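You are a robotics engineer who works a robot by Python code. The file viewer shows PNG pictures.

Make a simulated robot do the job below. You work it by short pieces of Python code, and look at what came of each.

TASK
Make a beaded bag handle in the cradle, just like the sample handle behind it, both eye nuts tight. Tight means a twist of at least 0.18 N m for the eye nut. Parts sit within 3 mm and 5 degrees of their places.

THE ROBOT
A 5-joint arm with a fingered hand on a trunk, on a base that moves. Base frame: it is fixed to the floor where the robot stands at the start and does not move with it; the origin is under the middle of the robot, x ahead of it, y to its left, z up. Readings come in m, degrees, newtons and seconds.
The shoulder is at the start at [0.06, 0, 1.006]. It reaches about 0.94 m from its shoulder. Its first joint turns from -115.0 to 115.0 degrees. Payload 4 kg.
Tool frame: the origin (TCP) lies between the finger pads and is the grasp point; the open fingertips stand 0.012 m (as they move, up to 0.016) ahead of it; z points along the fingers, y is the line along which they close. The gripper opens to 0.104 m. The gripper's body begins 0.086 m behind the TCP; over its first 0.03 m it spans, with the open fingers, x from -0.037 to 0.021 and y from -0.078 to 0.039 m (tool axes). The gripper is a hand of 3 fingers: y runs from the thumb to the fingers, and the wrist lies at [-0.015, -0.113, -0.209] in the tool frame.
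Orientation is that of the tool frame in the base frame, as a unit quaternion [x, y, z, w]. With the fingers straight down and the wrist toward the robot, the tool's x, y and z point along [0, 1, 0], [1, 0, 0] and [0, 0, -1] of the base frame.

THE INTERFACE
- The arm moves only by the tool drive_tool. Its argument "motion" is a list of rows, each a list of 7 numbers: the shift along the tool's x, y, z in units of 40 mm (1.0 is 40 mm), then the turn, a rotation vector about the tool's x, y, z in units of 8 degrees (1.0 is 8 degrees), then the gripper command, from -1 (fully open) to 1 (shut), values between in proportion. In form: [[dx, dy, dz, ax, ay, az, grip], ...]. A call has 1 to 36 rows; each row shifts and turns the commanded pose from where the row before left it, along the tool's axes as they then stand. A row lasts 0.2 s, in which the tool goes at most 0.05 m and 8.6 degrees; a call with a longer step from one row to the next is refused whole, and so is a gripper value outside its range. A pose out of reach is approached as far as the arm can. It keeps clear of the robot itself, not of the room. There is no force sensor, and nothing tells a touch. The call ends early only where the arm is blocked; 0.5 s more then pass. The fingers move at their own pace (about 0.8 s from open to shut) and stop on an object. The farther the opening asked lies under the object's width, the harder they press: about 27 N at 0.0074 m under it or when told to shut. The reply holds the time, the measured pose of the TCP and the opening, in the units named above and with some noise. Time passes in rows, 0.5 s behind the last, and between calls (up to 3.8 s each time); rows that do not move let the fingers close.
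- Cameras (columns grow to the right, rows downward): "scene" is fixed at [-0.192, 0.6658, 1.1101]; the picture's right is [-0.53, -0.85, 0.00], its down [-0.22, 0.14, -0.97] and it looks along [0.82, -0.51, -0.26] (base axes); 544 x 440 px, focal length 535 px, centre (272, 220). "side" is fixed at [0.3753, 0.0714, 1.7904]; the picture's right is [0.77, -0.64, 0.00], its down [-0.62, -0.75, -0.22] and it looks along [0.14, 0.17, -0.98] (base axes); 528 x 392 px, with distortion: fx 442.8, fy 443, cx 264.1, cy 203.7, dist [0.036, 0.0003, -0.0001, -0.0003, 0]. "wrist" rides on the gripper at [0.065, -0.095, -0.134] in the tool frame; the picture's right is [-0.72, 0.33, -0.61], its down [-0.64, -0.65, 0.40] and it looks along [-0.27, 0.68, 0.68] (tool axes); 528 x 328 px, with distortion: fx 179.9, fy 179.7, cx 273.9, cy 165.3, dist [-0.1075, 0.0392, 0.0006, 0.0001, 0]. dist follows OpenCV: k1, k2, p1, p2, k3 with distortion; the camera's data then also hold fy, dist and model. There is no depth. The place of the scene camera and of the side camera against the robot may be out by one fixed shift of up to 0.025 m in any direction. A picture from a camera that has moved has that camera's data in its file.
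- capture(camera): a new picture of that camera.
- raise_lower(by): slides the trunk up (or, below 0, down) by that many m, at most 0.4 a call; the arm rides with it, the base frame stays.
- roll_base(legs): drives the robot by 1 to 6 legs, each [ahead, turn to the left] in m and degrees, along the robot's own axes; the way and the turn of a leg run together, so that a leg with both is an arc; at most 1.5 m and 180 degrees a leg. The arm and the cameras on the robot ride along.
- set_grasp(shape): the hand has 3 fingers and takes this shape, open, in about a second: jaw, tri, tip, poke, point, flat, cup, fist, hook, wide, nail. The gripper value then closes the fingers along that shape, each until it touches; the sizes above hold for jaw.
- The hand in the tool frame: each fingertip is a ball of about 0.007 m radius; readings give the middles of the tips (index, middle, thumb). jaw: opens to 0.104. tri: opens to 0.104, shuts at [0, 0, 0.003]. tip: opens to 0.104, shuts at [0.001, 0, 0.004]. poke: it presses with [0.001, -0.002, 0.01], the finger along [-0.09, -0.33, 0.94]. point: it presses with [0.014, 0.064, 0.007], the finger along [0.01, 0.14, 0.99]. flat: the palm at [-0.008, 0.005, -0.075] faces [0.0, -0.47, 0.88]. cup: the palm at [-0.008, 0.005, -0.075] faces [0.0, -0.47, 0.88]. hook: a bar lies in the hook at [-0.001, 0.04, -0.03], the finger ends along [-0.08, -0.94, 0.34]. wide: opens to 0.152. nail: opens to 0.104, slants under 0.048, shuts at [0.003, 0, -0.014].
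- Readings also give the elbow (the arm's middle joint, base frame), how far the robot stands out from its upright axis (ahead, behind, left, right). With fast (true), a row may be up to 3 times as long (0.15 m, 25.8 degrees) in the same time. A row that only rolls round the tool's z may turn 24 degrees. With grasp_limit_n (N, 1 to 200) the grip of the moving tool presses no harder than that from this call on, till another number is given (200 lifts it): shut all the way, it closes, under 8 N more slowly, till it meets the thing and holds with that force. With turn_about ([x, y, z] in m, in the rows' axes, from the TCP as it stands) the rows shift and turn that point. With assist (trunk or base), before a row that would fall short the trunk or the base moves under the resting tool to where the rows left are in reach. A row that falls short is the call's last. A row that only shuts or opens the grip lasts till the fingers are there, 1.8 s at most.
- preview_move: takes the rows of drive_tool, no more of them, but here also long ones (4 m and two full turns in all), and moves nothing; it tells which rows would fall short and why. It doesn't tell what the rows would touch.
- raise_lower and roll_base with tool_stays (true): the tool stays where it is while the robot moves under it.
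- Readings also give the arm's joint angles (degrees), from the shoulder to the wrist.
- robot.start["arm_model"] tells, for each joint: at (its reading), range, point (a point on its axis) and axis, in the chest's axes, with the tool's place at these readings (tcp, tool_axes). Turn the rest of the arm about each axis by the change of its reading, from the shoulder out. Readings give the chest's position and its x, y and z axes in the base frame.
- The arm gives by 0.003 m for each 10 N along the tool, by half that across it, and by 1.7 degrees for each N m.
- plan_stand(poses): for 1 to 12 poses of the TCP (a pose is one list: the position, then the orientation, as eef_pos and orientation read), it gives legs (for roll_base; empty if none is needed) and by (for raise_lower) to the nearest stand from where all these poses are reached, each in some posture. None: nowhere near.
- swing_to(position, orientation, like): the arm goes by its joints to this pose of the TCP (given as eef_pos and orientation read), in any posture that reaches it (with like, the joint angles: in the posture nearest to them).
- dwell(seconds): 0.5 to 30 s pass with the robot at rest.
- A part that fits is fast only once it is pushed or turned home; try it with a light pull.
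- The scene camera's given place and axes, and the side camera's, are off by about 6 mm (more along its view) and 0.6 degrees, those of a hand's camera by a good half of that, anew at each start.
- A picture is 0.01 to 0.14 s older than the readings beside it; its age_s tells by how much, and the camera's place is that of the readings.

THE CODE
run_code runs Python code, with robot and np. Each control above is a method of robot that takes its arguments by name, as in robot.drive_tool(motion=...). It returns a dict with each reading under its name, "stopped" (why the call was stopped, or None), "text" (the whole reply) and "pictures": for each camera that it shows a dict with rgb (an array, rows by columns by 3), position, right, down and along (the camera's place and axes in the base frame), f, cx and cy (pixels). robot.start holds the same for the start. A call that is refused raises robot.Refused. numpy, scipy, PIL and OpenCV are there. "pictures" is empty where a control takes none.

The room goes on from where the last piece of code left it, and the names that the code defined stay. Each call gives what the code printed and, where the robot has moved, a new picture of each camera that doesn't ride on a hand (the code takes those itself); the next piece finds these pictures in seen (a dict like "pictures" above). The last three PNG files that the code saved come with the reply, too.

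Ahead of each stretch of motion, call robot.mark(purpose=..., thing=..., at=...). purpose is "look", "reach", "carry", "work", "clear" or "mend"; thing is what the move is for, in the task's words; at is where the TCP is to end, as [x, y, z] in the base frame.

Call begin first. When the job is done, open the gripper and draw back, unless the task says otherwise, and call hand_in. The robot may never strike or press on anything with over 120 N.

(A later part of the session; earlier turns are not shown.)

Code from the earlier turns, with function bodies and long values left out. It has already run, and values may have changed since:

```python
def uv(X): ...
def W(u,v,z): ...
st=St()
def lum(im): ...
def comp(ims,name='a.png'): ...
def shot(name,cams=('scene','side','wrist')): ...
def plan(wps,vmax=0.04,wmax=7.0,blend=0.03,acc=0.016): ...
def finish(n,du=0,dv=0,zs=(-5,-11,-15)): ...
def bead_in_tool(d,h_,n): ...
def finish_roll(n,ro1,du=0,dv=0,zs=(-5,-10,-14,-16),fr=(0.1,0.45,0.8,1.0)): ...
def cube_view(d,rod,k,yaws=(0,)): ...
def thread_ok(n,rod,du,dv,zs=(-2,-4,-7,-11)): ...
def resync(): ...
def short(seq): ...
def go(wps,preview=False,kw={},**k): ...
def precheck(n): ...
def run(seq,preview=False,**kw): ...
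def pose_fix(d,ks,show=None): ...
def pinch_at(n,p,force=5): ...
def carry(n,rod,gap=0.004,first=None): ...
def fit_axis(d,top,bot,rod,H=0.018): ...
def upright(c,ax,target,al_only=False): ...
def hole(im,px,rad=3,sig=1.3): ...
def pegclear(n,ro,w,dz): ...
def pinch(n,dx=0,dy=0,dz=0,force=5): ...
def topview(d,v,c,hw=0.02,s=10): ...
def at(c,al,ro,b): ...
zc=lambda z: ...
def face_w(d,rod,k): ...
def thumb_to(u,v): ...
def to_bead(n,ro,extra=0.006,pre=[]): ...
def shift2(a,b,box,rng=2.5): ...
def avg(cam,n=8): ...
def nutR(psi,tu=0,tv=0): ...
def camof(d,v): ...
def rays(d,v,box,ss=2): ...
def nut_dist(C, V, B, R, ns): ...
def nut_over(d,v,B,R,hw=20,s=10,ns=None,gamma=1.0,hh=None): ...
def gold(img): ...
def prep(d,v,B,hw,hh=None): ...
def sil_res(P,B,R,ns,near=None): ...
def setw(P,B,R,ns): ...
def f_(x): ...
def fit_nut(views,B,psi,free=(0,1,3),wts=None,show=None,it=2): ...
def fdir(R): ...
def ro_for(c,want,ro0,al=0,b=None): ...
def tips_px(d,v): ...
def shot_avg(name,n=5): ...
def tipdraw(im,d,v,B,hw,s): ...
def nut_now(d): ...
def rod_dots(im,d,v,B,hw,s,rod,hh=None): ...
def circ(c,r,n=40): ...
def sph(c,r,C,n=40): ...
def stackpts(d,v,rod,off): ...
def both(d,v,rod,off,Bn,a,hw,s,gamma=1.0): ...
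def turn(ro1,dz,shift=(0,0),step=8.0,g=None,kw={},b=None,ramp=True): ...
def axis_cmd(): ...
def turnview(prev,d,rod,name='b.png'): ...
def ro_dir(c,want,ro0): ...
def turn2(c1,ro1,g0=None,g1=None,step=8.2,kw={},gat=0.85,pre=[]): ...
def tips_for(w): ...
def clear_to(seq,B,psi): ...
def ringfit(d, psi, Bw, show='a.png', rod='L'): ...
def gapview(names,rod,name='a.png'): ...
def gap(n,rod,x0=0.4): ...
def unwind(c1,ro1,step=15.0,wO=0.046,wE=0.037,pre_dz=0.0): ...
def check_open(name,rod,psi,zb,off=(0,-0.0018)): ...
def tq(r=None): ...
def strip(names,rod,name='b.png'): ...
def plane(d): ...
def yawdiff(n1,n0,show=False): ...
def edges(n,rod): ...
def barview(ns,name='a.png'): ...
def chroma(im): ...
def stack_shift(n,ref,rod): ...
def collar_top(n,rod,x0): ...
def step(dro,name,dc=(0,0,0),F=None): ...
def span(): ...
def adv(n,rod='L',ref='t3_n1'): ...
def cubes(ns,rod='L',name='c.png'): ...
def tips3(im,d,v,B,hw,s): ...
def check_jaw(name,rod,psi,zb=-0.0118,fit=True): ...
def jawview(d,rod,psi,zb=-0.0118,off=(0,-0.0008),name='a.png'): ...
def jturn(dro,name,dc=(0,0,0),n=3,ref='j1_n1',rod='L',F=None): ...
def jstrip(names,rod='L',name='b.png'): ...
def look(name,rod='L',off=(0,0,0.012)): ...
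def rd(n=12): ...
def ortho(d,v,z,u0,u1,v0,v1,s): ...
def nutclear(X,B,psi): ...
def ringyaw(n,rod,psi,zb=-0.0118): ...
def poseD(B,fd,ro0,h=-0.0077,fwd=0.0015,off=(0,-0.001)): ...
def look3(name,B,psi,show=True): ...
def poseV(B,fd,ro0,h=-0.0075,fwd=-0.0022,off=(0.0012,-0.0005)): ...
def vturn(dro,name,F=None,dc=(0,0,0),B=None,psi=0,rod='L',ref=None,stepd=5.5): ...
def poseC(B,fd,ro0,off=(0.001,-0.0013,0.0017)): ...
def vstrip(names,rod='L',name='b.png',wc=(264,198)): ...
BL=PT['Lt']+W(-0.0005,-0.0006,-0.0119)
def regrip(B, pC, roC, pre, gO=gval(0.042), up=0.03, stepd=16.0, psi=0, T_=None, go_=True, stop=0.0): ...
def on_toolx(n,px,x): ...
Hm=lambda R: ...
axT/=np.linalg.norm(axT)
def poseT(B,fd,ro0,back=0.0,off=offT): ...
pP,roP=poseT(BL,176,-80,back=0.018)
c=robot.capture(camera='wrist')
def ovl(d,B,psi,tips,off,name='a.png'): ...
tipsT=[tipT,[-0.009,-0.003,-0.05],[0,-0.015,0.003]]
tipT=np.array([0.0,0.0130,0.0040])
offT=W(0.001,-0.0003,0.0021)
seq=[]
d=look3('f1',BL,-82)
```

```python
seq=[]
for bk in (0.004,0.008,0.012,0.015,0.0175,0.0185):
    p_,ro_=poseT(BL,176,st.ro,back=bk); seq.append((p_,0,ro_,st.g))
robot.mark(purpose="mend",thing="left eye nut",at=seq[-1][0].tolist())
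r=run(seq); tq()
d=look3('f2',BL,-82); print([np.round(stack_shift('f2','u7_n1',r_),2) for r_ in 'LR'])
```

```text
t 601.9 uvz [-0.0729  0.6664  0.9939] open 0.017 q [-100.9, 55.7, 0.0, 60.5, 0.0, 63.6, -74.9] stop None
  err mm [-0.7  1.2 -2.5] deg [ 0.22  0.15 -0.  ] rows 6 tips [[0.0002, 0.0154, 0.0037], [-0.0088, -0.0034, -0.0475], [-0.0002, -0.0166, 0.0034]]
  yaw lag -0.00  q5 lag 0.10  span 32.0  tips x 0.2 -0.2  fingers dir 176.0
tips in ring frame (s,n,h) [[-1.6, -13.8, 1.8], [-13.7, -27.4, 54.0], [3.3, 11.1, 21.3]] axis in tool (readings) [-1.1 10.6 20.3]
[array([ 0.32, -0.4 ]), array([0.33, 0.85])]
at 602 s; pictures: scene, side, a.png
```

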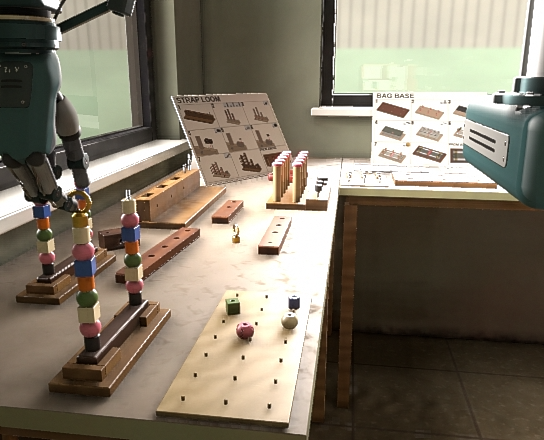

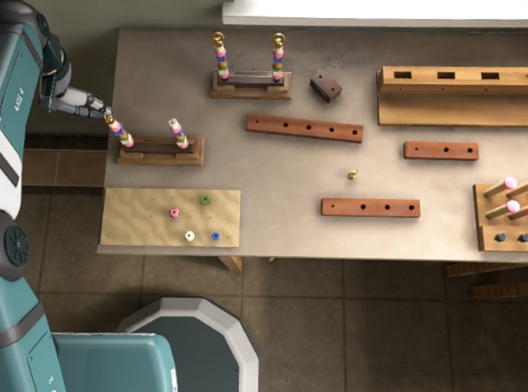

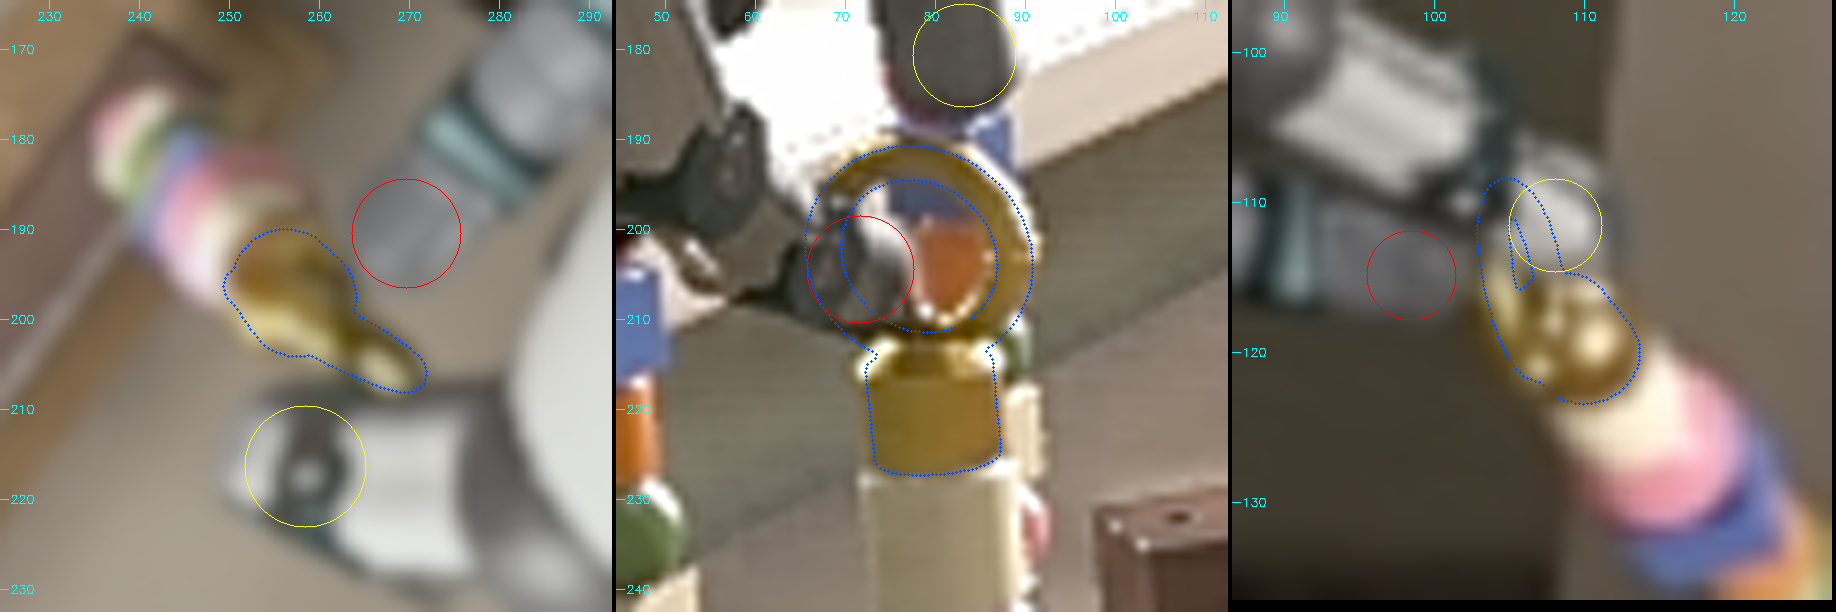

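```python
def tipmove(pts,cur,psi,**kw):
    Rn=nutR(psi); seq=[(st.p+Rn@(np.array(x,float)-np.array(cur,float))/1000,0,st.ro,st.g) for x in pts]
    s_=short(seq)
    if s_: raise RuntimeError(s_)
    return seq
seq=tipmove([(-1.4,-13,4.0),(-1.0,-10.5,5.4),(-0.7,-8,5.4),(-0.6,-7.0,5.3)],(-1.6,-13.8,1.8),-82)
robot.mark(purpose="reach",thing="left eye nut",at=seq[-1][0].tolist())
r=run(seq); tq()
d=look3('f3',BL,-82); print([np.round(stack_shift('f3','u7_n1',r_),2) for r_ in 'LR'])
```

```text
t 602.9 uvz [-0.068   0.6664  0.9987] open 0.0171 q [-100.3, 55.1, 0.0, 61.1, 0.0, 63.6, -75.0] stop None
  err mm [-2.6  1.3 -1.2] deg [0.28 0.03 0.27] rows 4 tips [[0.0002, 0.0154, 0.0037], [-0.0088, -0.0034, -0.0475], [-0.0002, -0.0166, 0.0034]]
  yaw lag 0.27  q5 lag 0.20  span 32.0  tips x 0.2 -0.2  fingers dir 175.4
tips in ring frame (s,n,h) [[-1.1, -8.8, 6.6], [-13.3, -22.3, 58.8], [4.1, 16.0, 26.1]] axis in tool (readings) [-0.7 17.4 21.1]
[array([ 0.39, -0.31]), array([0.59, 0.54])]
at 603 s; pictures: scene, side, a.png
```

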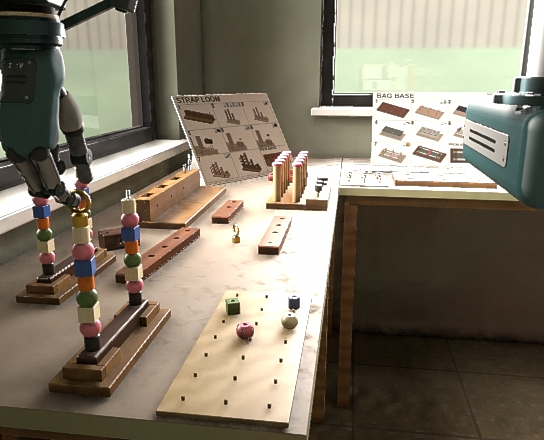

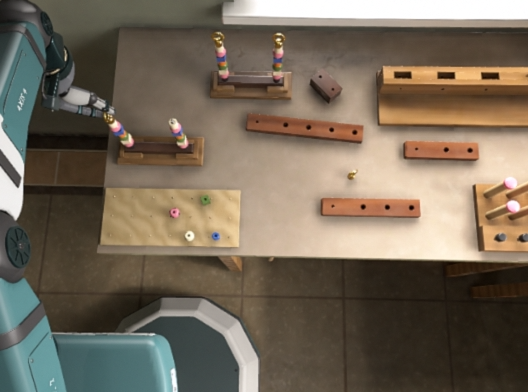

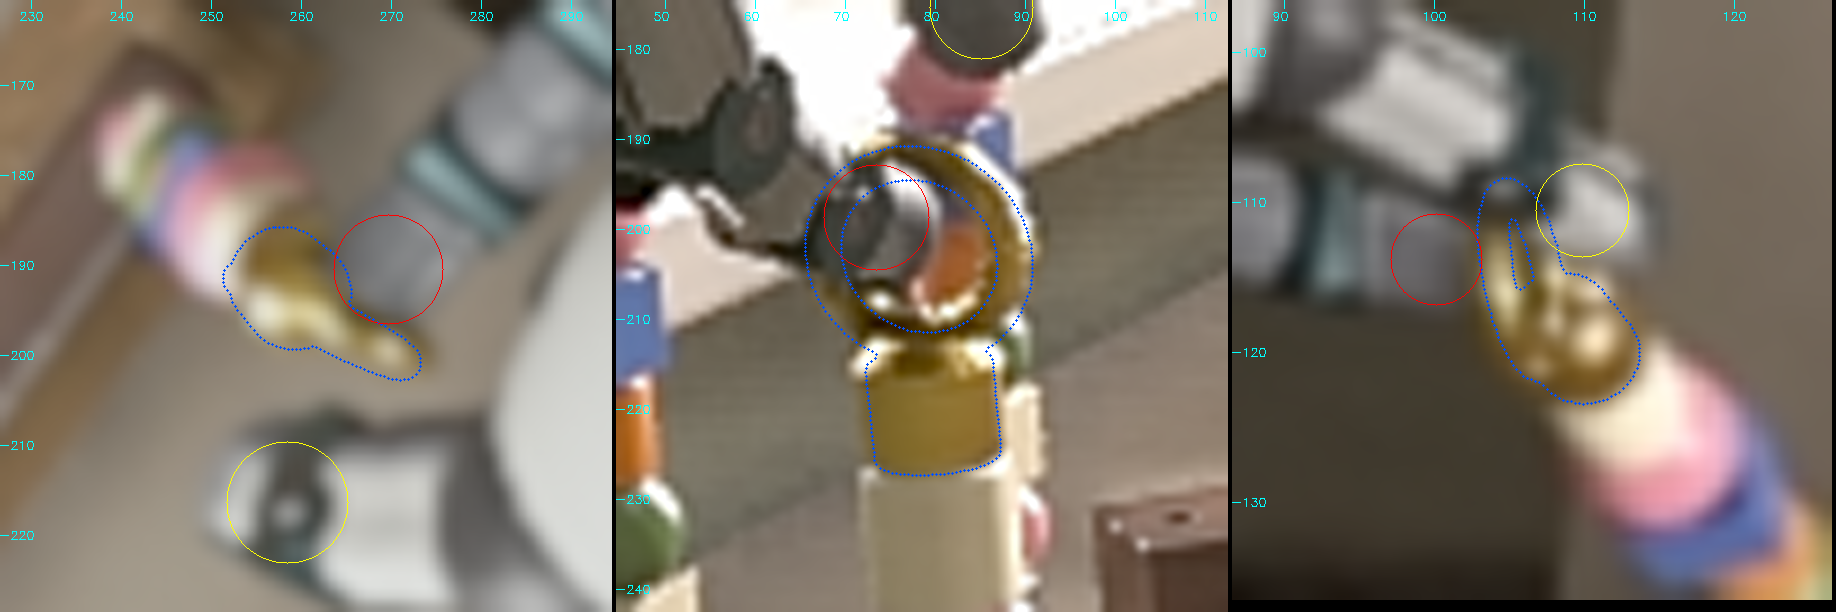

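```python
seq=tipmove([(-0.2,-6.5,4.5),(-0.1,-4,3.4),(0,-1.5,2.5),(0,-0.3,2.2)],(-0.3,-8.5,5.5),-82)
robot.mark(purpose="reach",thing="left eye nut",at=seq[-1][0].tolist())
r=run(seq); tq()
d=look3('f4',BL,-82); print([np.round(stack_shift('f4','u7_n1',r_),2) for r_ in 'LR'])
```

```text
t 604.1 uvz [-0.0596  0.6677  0.9957] open 0.0131 q [-99.6, 55.5, 0.0, 60.8, 0.0, 63.5, -74.7] stop None
  err mm [-2.4  1.8 -0.9] deg [ 0.11 -0.   -0.05] rows 4 tips [[-0.0002, 0.0142, 0.0049], [-0.0088, -0.0034, -0.0475], [-0.0002, -0.0166, 0.0034]]
  yaw lag -0.05  q5 lag -0.10  span 30.8  tips x -0.2 -0.2  fingers dir 174.6
tips in ring frame (s,n,h) [[-1.3, 1.4, 3.4], [-13.7, -13.6, 55.8], [4.2, 24.5, 23.1]] axis in tool (readings) [ 1.4 22.2 13.8]
[array([ 1.96, -1.29]), array([ 1.  , -0.43])]
at 604 s; pictures: scene, side, a.png
```

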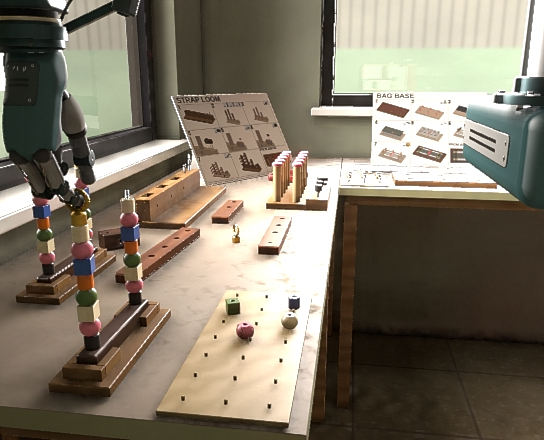

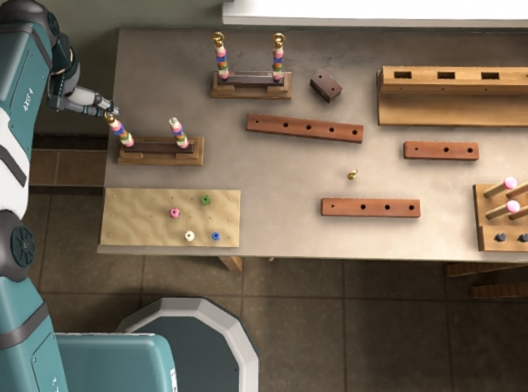

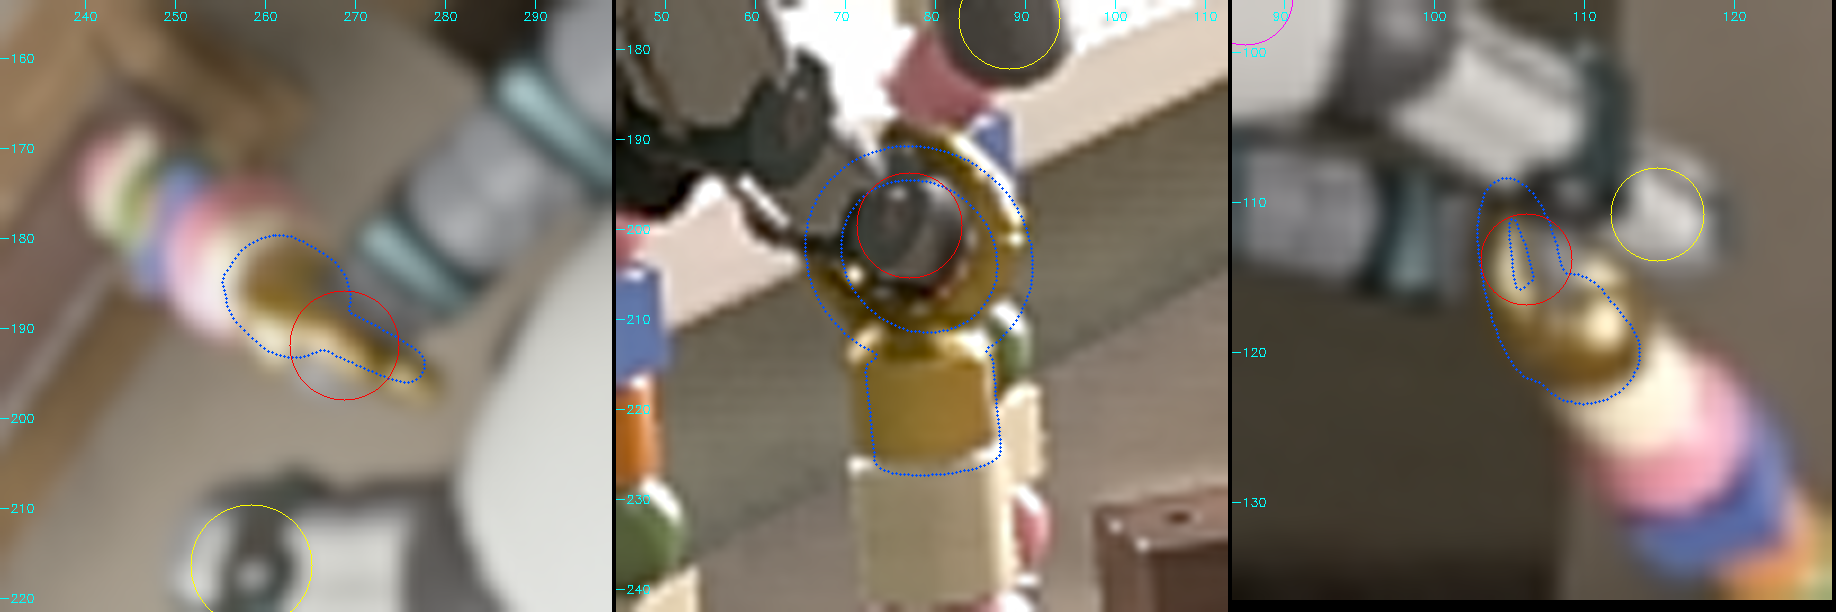

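```python
seq=tipmove([(0.3,1.5,-0.6),(0.8,3.3,-1.6),(1.2,4.7,-2.4),(1.3,5.2,-2.7)],(0,0,0),-82)
robot.mark(purpose="reach",thing="left eye nut",at=seq[-1][0].tolist())
r=run(seq); tq()
d=look3('f5',BL,-82); print([np.round(stack_shift('f5','u7_n1',r_),2) for r_ in 'LR'])
```

```text
t 605.4 uvz [-0.0549  0.6673  0.9956] open 0.018 q [-99.2, 55.2, 0.0, 61.5, 0.0, 63.0, -75.1] stop None
  err mm [-3.   1.9  1.7] deg [0.37 0.03 0.47] rows 4 tips [[0.0006, 0.0153, 0.0029], [-0.0088, -0.0034, -0.0475], [-0.0002, -0.0166, 0.0034]]
  yaw lag 0.47  q5 lag 0.30  span 31.9  tips x 0.6 -0.2  fingers dir 174.1
tips in ring frame (s,n,h) [[-0.0, 3.8, 4.2], [-12.9, -8.9, 55.7], [5.4, 29.1, 23.0]] axis in tool (readings) [ 1.6 25.9 10.8]
[array([ 2.31, -0.62]), array([ 1.14, -0.31])]
at 605 s; pictures: scene, side, a.png
```

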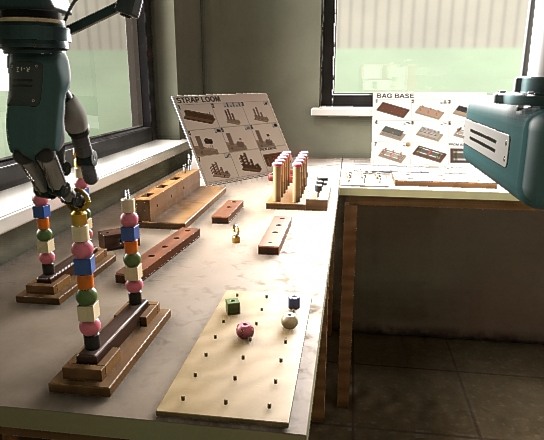

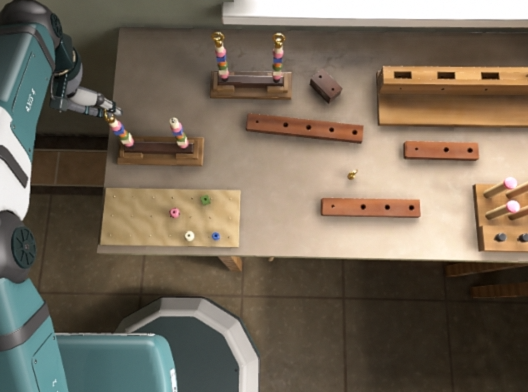

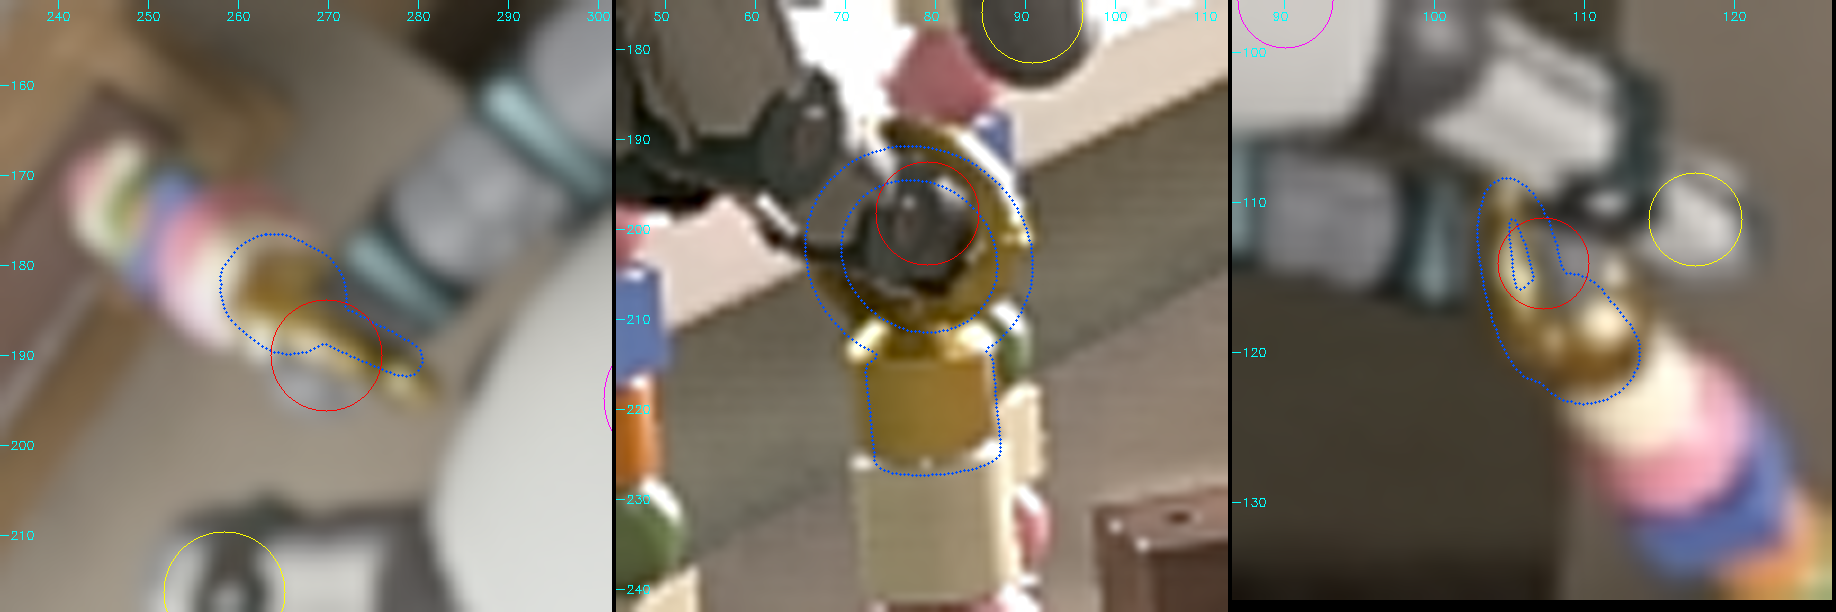

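```python
bV2=np.array([0.0003,0.0173,0.0008])
robot.mark(purpose="work",thing="left eye nut",at=st.p.tolist())
d=vturn(24,'f6',dc=(-4.3,-0.5,0.0),psi=-82,stepd=5.0,ref='f3')
```

```text
t 607.0 uvz [-0.0578  0.662   0.9929] open 0.0153 q [-98.5, 56.7, 0.0, 58.9, 0.0, 64.3, -51.0] stop None
  err mm [-0.   2.5 -1. ] deg [0.15 0.04 0.16] rows 6 tips [[0.0002, 0.0147, 0.004], [-0.0088, -0.0034, -0.0475], [-0.0002, -0.0166, 0.0034]]
  yaw lag 0.16  q5 lag 0.20  span 31.3  tips x 0.2 -0.2  fingers dir 149.6
tips in ring frame (s,n,h) [[1.1, 3.1, 1.0], [-16.2, -4.3, 53.0], [16.1, 22.6, 20.3]] axis in tool (readings) [ 1.2 22.9  9.7]
[array([ 0.4 , -0.74]), array([0.61, 0.42])]
yaw 0.14 tilt [-0.06 -0.07] shift [ 0.4 -0.4  0.2] n 48 med 0.38
at 607 s; pictures: scene, side, a.png
```

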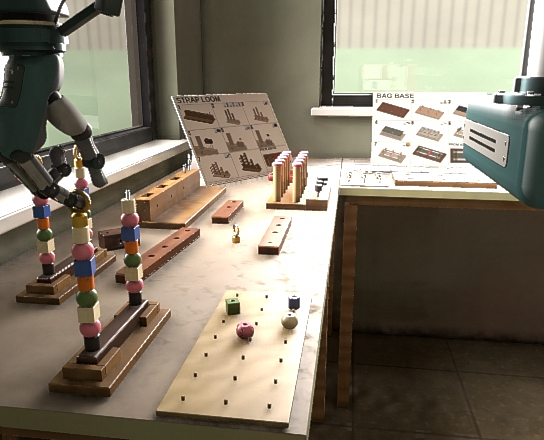

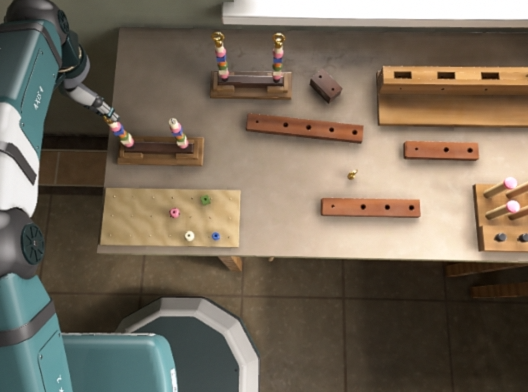

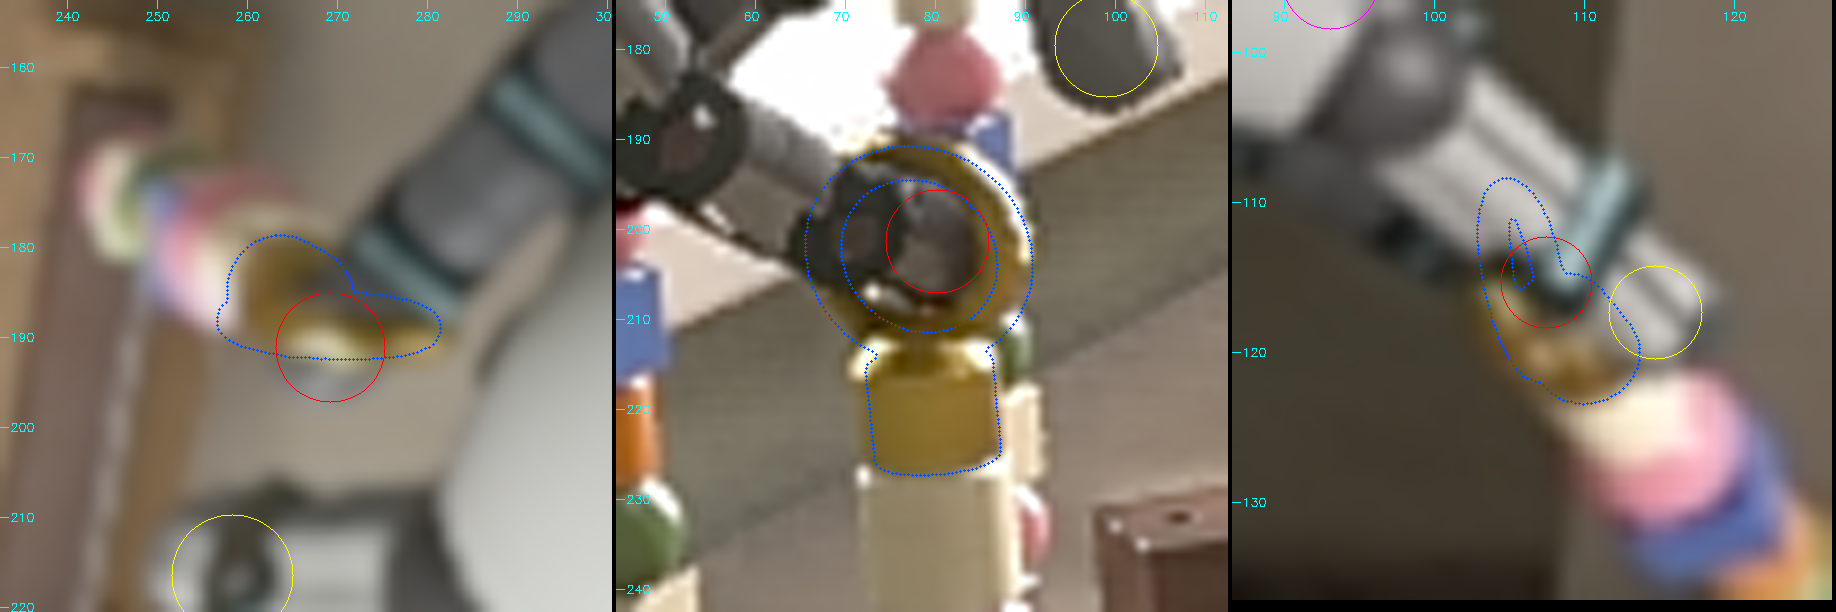

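```python
d=vturn(9,'f7',dc=(0.2,-0.7,0.0),psi=-82,stepd=3.5,ref='f6')
vstrip(['f6','f7'],wc=(269,188))
```

```text
t 608.4 uvz [-0.0598  0.6592  0.9941] open 0.0147 q [-98.1, 56.5, 0.0, 59.2, 0.0, 64.0, -42.1] stop None
  err mm [-1.   2.3  0.2] deg [0.44 0.11 0.35] rows 4 tips [[0.0002, 0.0147, 0.004], [-0.0088, -0.0034, -0.0475], [-0.0002, -0.0166, 0.0034]]
  yaw lag 0.35  q5 lag 0.30  span 31.3  tips x 0.2 -0.2  fingers dir 140.2
tips in ring frame (s,n,h) [[2.4, 1.7, 2.2], [-15.9, -2.7, 54.2], [20.4, 18.6, 21.5]] axis in tool (readings) [-0.1 23.5 10.8]
[array([ 0.29, -0.71]), array([0.49, 0.75])]
yaw 0.24 tilt [ 0.32 -0.02] shift [-0.3 -1.  -0.3] n 55 med 0.33
at 608 s; pictures: scene, side, a.png, b.png
```

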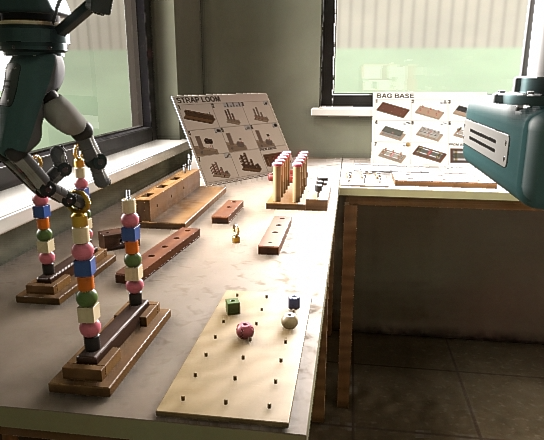

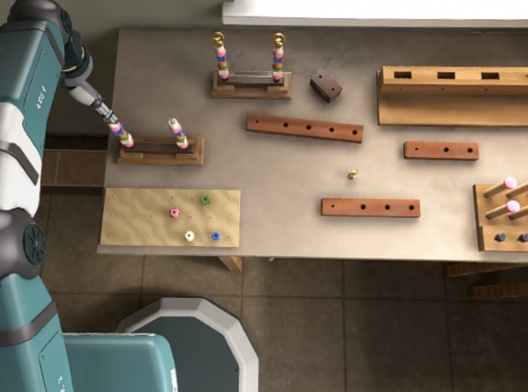

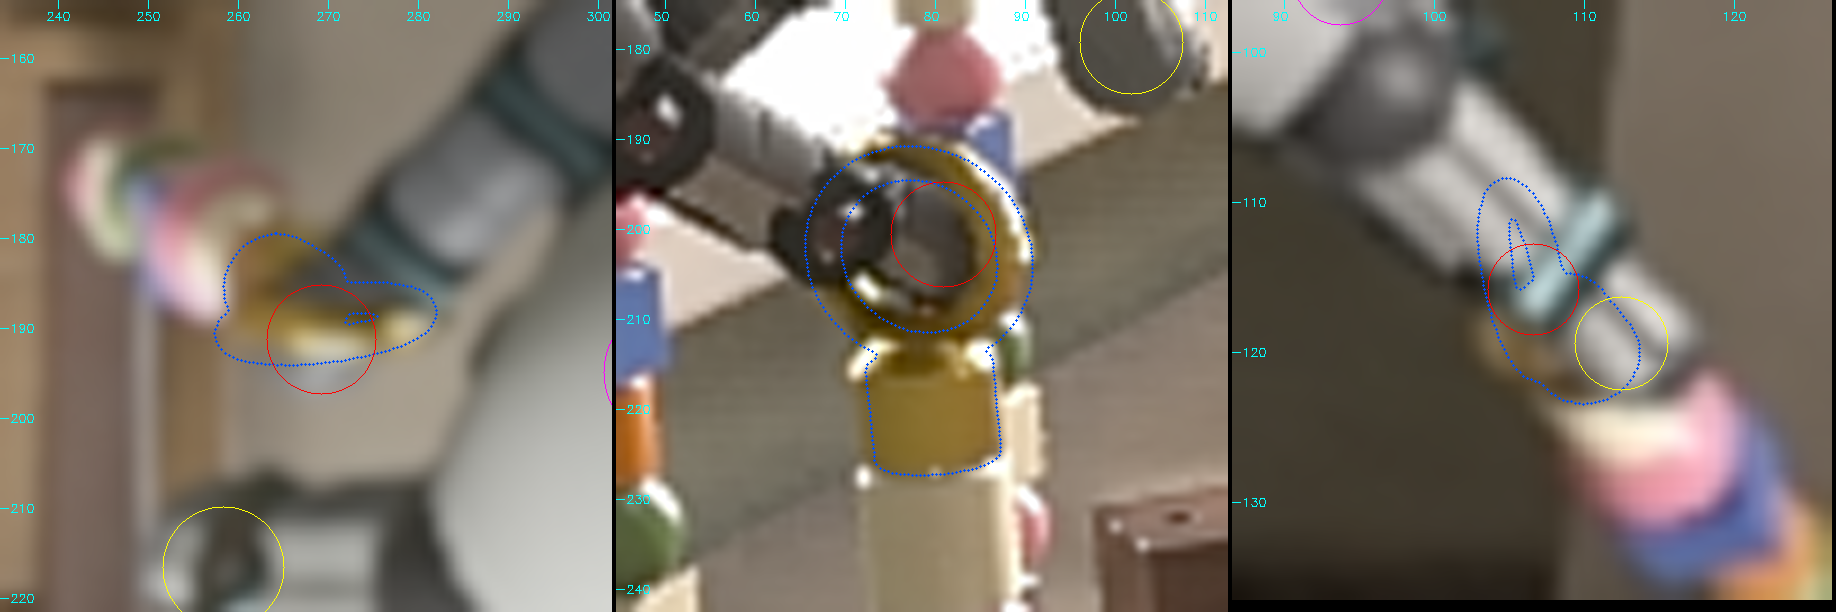

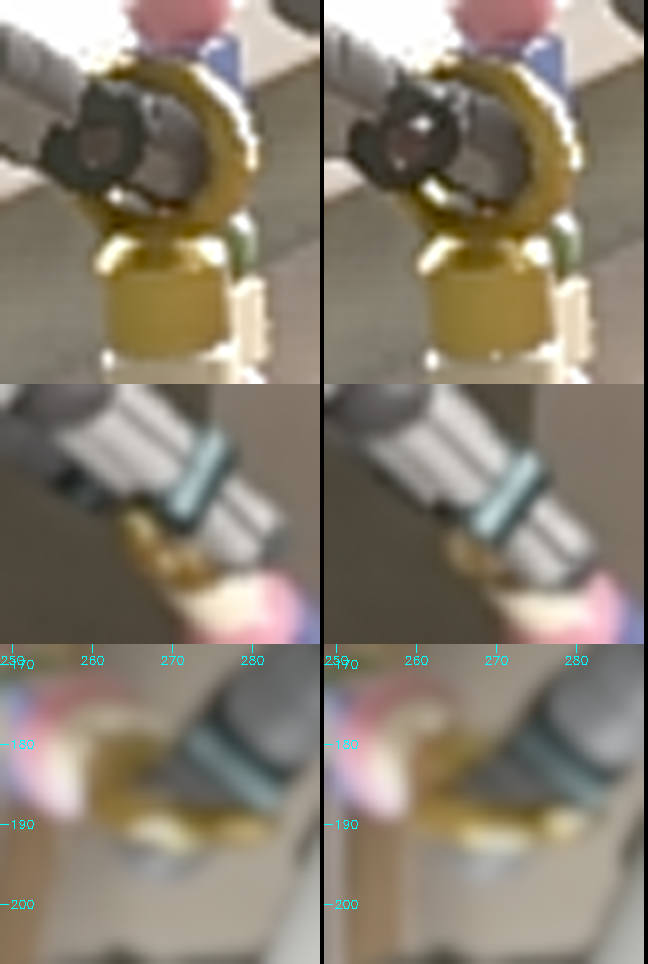

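```python
d=vturn(15,'f8',dc=(0.2,-0.4,0.0),psi=-103,stepd=4.0,ref='f7')
vstrip(['f6','f7','f8'],wc=(269,188)); cubes(['e6','f7','f8'])
```

```text
t 609.8 uvz [-0.0619  0.6556  0.996 ] open 0.0167 q [-97.4, 56.4, 0.0, 59.3, 0.0, 64.2, -27.4] stop None
  err mm [-0.7  1.5  2.1] deg [0.06 0.08 0.57] rows 5 tips [[-0.0005, 0.0146, 0.004], [-0.0088, -0.0034, -0.0475], [-0.0002, -0.0166, 0.0034]]
  yaw lag 0.57  q5 lag 0.60  span 31.2  tips x -0.5 -0.2  fingers dir 124.5
tips in ring frame (s,n,h) [[3.1, 3.2, 4.2], [-14.2, -3.5, 56.1], [19.9, 21.1, 23.4]] axis in tool (readings) [-0.6 25.8 11.4]
[array([ 0.16, -0.48]), array([0.34, 1.06])]
yaw 0.40 tilt [-0.23 -0.2 ] shift [-0.6 -0.7 -0.6] n 41 med 0.33
at 610 s; pictures: scene, side, a.png, b.png, c.png
```

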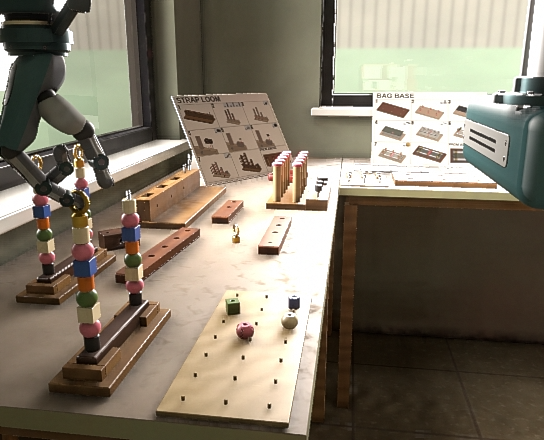

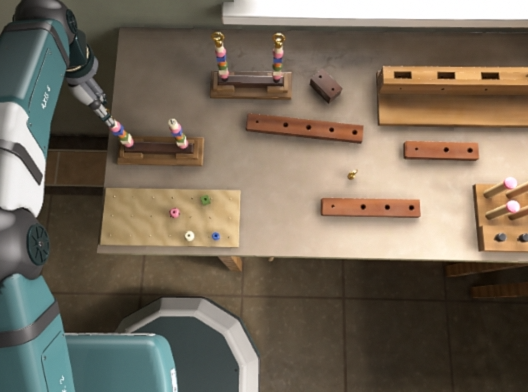

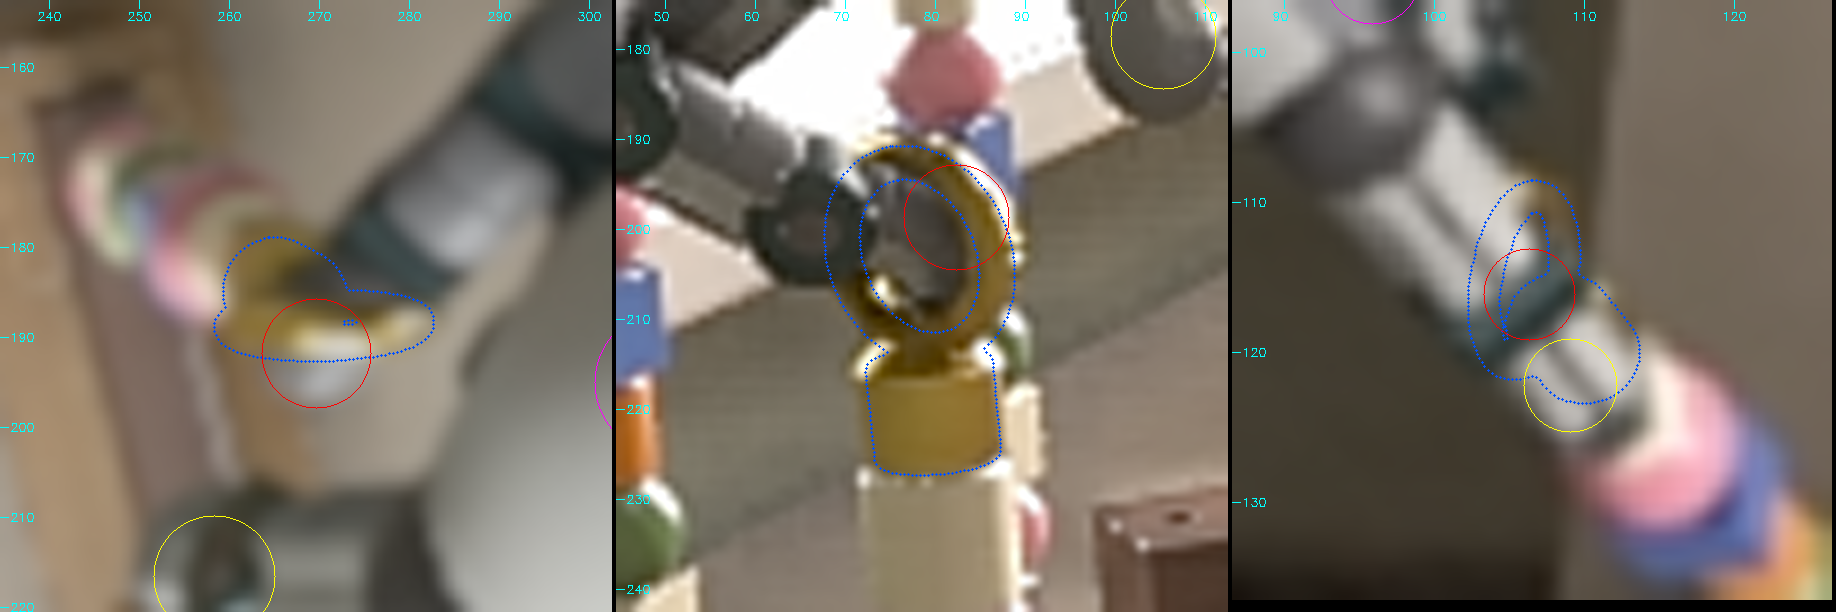

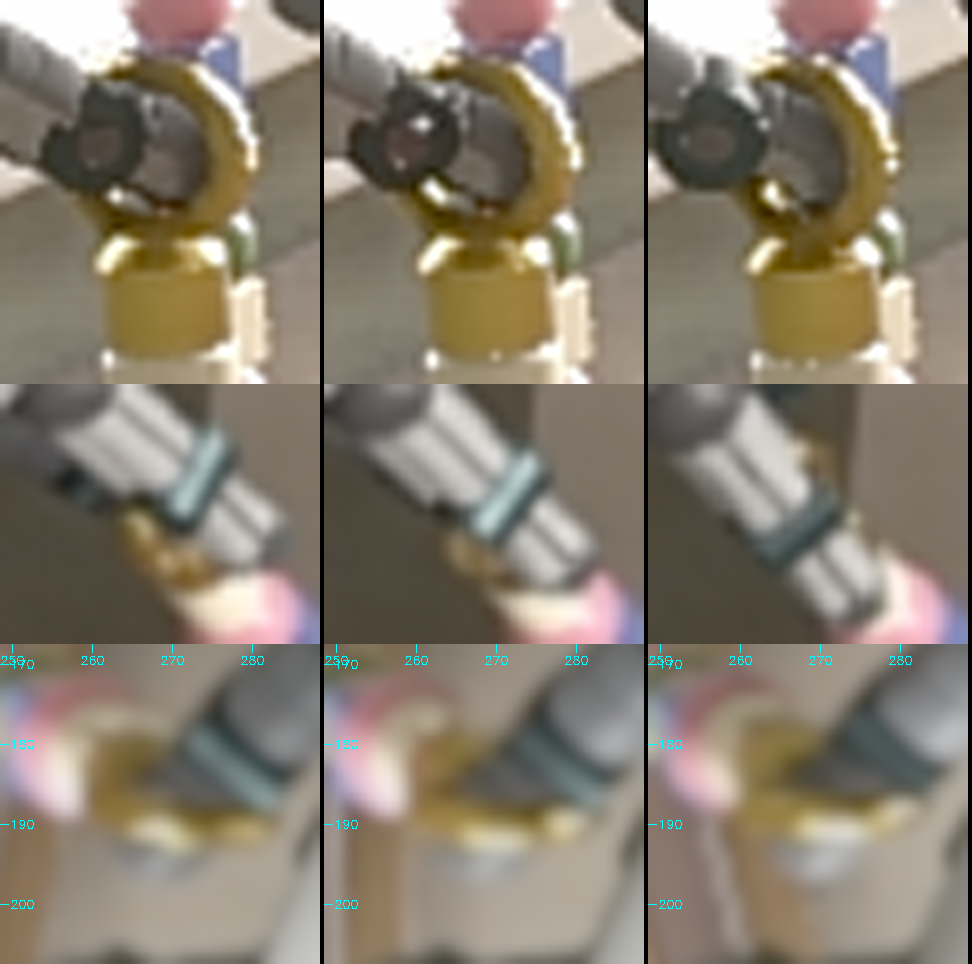

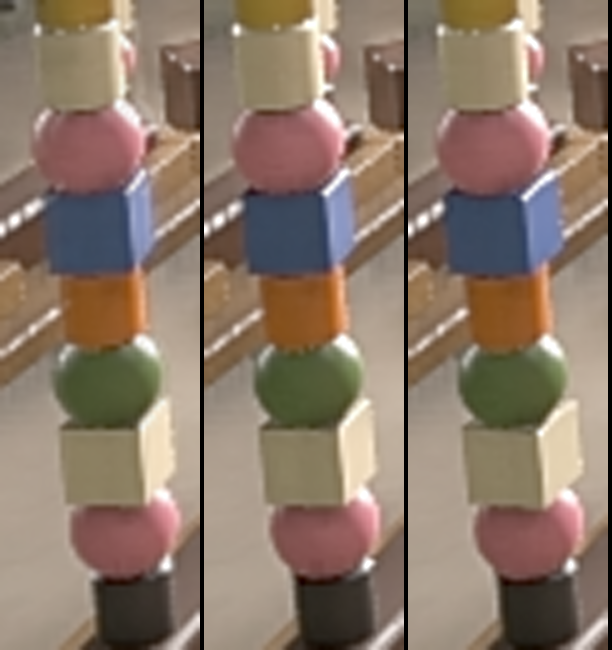

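```python
bV2=np.array([0.0003,0.0185,-0.0002])
d=vturn(10,'f9',dc=(0.0,0.0,1.6),psi=-113,stepd=3.5,ref='f8')
vstrip(['f7','f8','f9'],wc=(269,188)); cubes(['e6','f8','f9'])
print(yawdiff('f9','f6'),yawdiff('f9','e6'),yawdiff('f8','e6'),yawdiff('f9','e5'),sep='\n')
```

```text
t 611.1 uvz [-0.0642  0.6537  0.995 ] open 0.0148 q [-97.0, 56.1, 0.0, 59.8, 0.0, 64.1, -17.5] stop None
  err mm [-0.7  1.  -0.5] deg [ 0.03 -0.    0.66] rows 4 tips [[-0.0005, 0.0146, 0.004], [-0.0088, -0.0034, -0.0475], [-0.0002, -0.0166, 0.0034]]
  yaw lag 0.66  q5 lag 0.70  span 31.2  tips x -0.5 -0.2  fingers dir 114.1
tips in ring frame (s,n,h) [[3.9, 3.4, 3.2], [-13.5, -3.2, 55.1], [20.8, 21.2, 22.4]] axis in tool (readings) [-1.1 25.7 10.2]
[array([ 0.12, -0.02]), array([0.26, 1.31])]
yaw 0.10 tilt [ 0.17 -0.07] shift [-0.2 -2.6 -1.8] n 57 med 0.43
yaw 0.53 tilt [ 0.04 -0.08] shift [ 0.3 -1.8 -1.4] n 46 med 0.43
yaw 0.84 tilt [-0.17 -0.14] shift [-0.3 -0.8  0. ] n 48 med 0.27
yaw 0.69 tilt [-0.33 -0.04] shift [0.5 2.  2.2] n 48 med 0.34
yaw 0.52 tilt [-0.21 -0.06] shift [0.2 0.7 1.3] n 59 med 0.40
at 611 s; pictures: scene, side, a.png, b.png, c.png
```

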